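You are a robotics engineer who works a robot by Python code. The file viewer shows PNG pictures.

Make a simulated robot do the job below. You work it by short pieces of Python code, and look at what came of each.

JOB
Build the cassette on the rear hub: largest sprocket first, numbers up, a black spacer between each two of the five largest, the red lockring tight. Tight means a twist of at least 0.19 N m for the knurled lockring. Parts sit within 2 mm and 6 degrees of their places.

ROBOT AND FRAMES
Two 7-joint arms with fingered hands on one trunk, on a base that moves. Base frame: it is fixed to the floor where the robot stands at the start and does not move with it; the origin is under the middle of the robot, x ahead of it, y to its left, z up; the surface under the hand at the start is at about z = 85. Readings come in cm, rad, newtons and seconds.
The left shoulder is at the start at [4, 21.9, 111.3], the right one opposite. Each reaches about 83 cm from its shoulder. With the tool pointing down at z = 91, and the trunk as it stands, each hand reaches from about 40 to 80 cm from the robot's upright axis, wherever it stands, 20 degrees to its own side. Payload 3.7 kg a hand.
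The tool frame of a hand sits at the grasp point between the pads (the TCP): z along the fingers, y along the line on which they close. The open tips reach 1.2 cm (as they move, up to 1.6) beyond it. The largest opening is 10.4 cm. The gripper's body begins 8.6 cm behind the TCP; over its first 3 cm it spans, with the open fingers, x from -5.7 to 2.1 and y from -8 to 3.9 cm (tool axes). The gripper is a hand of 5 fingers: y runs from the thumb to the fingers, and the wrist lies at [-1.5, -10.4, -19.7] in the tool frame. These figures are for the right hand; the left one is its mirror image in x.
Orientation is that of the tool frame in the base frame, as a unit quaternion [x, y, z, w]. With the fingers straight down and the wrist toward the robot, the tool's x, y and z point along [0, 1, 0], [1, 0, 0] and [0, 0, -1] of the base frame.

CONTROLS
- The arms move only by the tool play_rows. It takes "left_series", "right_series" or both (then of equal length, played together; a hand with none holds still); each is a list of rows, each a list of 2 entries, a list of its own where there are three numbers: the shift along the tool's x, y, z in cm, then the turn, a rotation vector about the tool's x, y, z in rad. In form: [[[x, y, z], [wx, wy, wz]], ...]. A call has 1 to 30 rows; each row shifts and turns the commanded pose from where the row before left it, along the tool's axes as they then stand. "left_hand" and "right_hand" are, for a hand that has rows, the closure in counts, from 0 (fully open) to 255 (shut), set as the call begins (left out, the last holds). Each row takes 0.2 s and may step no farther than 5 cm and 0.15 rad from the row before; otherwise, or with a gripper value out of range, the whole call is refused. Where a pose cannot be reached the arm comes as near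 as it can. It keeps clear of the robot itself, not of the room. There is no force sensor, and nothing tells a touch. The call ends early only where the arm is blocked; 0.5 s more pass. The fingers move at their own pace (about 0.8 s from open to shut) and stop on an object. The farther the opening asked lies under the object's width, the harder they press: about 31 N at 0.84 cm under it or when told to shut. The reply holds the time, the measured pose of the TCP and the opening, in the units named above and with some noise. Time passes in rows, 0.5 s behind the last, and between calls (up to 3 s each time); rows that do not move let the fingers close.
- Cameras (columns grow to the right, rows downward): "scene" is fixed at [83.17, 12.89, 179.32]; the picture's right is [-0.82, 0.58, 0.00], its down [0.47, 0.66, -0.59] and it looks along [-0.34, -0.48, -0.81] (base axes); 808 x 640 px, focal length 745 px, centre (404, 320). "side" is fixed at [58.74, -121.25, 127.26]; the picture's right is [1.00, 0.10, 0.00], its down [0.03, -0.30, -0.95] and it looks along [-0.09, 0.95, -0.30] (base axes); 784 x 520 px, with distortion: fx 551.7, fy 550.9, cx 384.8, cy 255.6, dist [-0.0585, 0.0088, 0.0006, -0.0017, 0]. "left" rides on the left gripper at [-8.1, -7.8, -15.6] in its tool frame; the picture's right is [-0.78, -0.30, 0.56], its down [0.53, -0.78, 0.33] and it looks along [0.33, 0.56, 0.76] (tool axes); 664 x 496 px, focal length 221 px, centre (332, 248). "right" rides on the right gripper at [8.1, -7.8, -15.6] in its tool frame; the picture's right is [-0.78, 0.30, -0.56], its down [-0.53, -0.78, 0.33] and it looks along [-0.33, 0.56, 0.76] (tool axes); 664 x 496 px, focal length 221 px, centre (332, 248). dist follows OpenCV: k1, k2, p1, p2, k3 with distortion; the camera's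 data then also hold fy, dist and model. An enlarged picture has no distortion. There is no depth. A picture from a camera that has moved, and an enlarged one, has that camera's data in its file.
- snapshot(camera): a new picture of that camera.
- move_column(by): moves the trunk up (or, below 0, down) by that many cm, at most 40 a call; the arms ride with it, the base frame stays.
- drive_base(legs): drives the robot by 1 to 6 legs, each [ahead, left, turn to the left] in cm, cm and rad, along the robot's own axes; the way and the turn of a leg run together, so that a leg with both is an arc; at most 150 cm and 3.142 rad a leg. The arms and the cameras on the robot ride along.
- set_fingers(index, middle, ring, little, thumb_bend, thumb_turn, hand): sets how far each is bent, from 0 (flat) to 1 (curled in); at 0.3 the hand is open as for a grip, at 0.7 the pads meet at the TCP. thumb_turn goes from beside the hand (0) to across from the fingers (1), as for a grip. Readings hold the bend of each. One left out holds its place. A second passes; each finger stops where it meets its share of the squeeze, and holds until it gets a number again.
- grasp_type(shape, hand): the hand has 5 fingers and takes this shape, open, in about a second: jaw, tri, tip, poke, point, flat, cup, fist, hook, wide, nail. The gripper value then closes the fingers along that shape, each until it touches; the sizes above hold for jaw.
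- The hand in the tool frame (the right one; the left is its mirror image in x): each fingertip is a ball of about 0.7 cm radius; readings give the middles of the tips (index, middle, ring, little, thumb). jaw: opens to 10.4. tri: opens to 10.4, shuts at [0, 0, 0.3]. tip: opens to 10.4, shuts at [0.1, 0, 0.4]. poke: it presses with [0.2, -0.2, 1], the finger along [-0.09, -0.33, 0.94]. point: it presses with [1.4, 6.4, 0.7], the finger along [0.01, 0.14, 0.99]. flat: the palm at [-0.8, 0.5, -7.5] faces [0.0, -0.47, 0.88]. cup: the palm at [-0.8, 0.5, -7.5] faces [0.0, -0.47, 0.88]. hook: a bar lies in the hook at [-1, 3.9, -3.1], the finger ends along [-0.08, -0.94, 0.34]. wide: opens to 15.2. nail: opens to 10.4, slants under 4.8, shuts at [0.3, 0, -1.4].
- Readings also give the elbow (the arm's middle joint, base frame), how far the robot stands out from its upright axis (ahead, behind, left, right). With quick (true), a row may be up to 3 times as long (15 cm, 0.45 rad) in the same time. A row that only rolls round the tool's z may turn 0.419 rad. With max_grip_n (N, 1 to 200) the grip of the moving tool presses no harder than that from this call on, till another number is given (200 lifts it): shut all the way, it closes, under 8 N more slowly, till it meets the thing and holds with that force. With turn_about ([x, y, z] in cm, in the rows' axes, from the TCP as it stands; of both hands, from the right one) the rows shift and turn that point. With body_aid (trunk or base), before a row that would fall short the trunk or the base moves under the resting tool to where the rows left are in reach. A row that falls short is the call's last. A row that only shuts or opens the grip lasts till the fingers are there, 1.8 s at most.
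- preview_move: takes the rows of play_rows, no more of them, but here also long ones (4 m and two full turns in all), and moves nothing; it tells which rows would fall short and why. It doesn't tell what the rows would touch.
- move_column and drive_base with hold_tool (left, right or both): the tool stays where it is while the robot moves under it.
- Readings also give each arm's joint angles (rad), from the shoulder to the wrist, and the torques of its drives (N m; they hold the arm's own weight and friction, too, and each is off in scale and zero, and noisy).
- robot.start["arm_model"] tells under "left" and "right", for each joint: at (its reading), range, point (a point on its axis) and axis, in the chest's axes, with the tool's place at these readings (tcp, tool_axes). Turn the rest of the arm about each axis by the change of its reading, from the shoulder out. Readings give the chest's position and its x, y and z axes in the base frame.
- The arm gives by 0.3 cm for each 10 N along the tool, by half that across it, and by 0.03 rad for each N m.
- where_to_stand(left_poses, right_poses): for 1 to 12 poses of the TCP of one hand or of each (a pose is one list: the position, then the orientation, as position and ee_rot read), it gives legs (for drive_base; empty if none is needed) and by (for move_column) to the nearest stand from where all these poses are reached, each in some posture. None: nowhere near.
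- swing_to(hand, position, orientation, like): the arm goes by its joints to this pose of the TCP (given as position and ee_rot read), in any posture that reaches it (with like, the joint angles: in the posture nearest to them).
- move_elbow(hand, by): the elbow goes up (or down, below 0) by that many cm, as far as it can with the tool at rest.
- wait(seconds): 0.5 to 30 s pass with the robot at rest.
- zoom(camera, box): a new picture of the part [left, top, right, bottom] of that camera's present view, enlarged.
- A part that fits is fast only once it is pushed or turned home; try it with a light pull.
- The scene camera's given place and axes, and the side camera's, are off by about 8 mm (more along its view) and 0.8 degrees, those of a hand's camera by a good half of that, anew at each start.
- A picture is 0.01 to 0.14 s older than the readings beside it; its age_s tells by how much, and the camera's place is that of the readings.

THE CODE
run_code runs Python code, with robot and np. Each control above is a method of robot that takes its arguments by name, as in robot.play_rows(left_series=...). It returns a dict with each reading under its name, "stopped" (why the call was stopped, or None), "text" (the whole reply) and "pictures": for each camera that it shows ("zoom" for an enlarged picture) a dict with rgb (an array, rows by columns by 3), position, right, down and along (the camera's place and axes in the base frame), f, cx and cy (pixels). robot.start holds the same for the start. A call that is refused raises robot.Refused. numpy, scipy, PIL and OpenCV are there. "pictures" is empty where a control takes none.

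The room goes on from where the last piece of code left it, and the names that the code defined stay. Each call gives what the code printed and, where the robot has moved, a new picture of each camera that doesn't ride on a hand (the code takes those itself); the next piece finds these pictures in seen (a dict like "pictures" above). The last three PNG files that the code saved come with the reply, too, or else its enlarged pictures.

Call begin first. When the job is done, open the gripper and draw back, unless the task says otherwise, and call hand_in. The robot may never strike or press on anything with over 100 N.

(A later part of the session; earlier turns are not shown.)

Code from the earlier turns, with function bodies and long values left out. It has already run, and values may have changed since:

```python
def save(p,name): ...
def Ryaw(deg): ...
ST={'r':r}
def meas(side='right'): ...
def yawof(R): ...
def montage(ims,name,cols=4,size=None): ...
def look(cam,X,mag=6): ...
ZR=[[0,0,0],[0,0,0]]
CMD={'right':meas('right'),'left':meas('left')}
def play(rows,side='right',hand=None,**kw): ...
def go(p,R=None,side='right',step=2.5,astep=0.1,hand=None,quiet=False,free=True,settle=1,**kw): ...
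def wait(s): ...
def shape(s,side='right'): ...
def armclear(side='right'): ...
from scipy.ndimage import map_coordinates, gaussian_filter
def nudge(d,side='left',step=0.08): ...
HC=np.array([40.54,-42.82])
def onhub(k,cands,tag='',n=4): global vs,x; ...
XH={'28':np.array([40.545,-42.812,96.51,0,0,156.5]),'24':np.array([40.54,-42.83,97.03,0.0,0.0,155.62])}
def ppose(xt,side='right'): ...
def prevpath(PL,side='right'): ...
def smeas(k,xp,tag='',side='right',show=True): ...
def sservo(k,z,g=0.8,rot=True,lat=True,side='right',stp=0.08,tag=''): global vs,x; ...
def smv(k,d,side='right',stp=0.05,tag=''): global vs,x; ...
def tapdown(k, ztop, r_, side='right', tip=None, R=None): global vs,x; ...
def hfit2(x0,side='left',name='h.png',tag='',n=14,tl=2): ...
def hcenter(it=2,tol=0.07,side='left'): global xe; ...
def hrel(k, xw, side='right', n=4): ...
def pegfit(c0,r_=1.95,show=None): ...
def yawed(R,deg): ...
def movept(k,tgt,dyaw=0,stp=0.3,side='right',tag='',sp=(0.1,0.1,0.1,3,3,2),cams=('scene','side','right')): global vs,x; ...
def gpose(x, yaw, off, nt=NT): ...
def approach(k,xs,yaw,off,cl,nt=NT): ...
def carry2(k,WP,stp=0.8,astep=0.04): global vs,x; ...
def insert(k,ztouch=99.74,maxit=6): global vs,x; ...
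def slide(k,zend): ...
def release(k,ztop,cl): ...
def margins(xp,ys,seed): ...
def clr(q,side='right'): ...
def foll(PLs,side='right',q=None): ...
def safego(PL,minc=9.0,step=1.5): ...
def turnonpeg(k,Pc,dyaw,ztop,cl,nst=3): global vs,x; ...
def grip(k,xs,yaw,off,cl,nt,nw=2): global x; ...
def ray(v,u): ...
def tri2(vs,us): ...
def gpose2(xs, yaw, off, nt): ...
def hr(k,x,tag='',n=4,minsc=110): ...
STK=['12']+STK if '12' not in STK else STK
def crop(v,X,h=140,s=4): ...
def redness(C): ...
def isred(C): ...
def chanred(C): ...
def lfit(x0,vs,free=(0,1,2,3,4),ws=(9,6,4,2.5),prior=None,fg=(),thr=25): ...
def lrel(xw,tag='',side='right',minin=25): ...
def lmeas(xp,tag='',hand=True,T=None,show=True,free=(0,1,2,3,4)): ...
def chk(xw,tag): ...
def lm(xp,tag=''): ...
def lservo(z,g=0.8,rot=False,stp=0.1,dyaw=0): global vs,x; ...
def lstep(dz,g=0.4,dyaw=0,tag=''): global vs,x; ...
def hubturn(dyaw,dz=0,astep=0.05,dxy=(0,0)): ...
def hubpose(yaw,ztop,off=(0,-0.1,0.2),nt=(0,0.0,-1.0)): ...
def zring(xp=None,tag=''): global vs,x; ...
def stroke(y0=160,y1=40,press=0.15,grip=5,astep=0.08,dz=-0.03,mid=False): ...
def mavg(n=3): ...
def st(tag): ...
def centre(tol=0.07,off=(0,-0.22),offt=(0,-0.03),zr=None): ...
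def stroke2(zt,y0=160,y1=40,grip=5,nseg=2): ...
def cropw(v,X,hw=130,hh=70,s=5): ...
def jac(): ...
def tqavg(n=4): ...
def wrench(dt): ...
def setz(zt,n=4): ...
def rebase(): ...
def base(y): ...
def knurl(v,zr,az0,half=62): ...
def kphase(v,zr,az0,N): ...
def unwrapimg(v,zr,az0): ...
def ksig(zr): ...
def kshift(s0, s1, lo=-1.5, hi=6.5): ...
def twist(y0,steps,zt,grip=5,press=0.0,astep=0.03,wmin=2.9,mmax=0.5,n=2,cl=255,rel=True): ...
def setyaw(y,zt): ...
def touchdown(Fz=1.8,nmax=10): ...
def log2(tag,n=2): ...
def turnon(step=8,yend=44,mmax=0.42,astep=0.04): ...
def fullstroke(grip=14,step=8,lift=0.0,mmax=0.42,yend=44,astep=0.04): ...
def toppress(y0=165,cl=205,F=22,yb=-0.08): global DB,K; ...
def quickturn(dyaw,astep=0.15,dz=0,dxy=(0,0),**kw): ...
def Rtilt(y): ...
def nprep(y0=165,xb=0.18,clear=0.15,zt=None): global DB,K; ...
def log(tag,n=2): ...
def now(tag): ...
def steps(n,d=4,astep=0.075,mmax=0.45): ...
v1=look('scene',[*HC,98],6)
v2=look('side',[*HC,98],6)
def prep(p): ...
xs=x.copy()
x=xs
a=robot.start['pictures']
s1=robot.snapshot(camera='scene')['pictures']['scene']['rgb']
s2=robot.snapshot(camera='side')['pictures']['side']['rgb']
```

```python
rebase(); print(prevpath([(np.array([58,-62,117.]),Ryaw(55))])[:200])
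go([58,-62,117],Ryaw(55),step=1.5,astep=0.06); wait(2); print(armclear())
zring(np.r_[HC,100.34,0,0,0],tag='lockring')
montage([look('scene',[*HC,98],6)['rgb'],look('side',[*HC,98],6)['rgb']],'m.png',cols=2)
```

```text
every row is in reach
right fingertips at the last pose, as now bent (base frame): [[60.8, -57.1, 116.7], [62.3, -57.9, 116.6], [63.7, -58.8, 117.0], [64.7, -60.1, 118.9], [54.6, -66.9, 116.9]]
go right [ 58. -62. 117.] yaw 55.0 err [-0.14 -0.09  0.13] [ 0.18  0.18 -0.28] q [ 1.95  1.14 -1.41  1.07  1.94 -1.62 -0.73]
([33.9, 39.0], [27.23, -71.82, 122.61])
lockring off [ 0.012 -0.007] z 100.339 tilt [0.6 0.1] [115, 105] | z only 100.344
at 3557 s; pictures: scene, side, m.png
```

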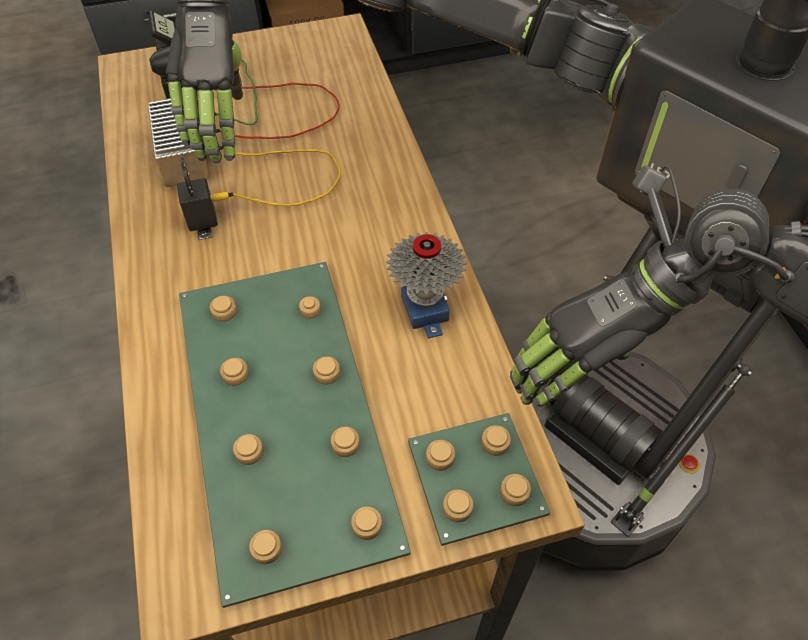

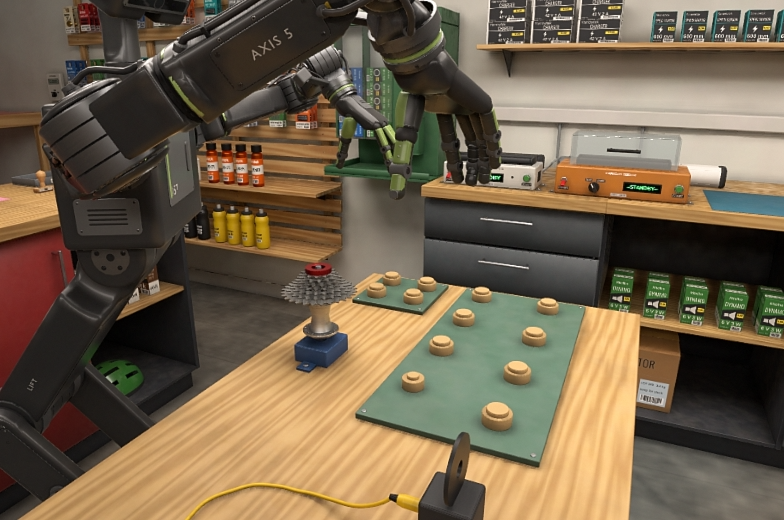

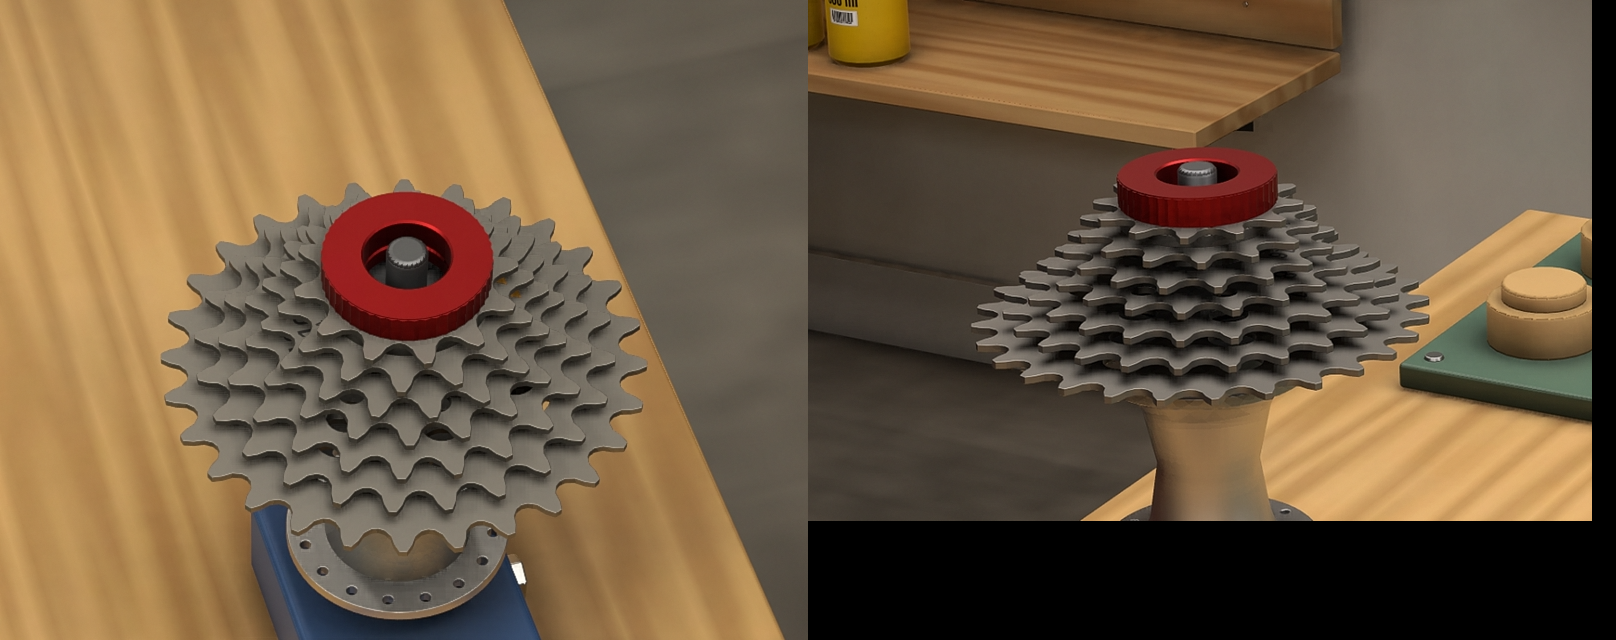

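Request:
hand_in()

```text
Handed in.
```

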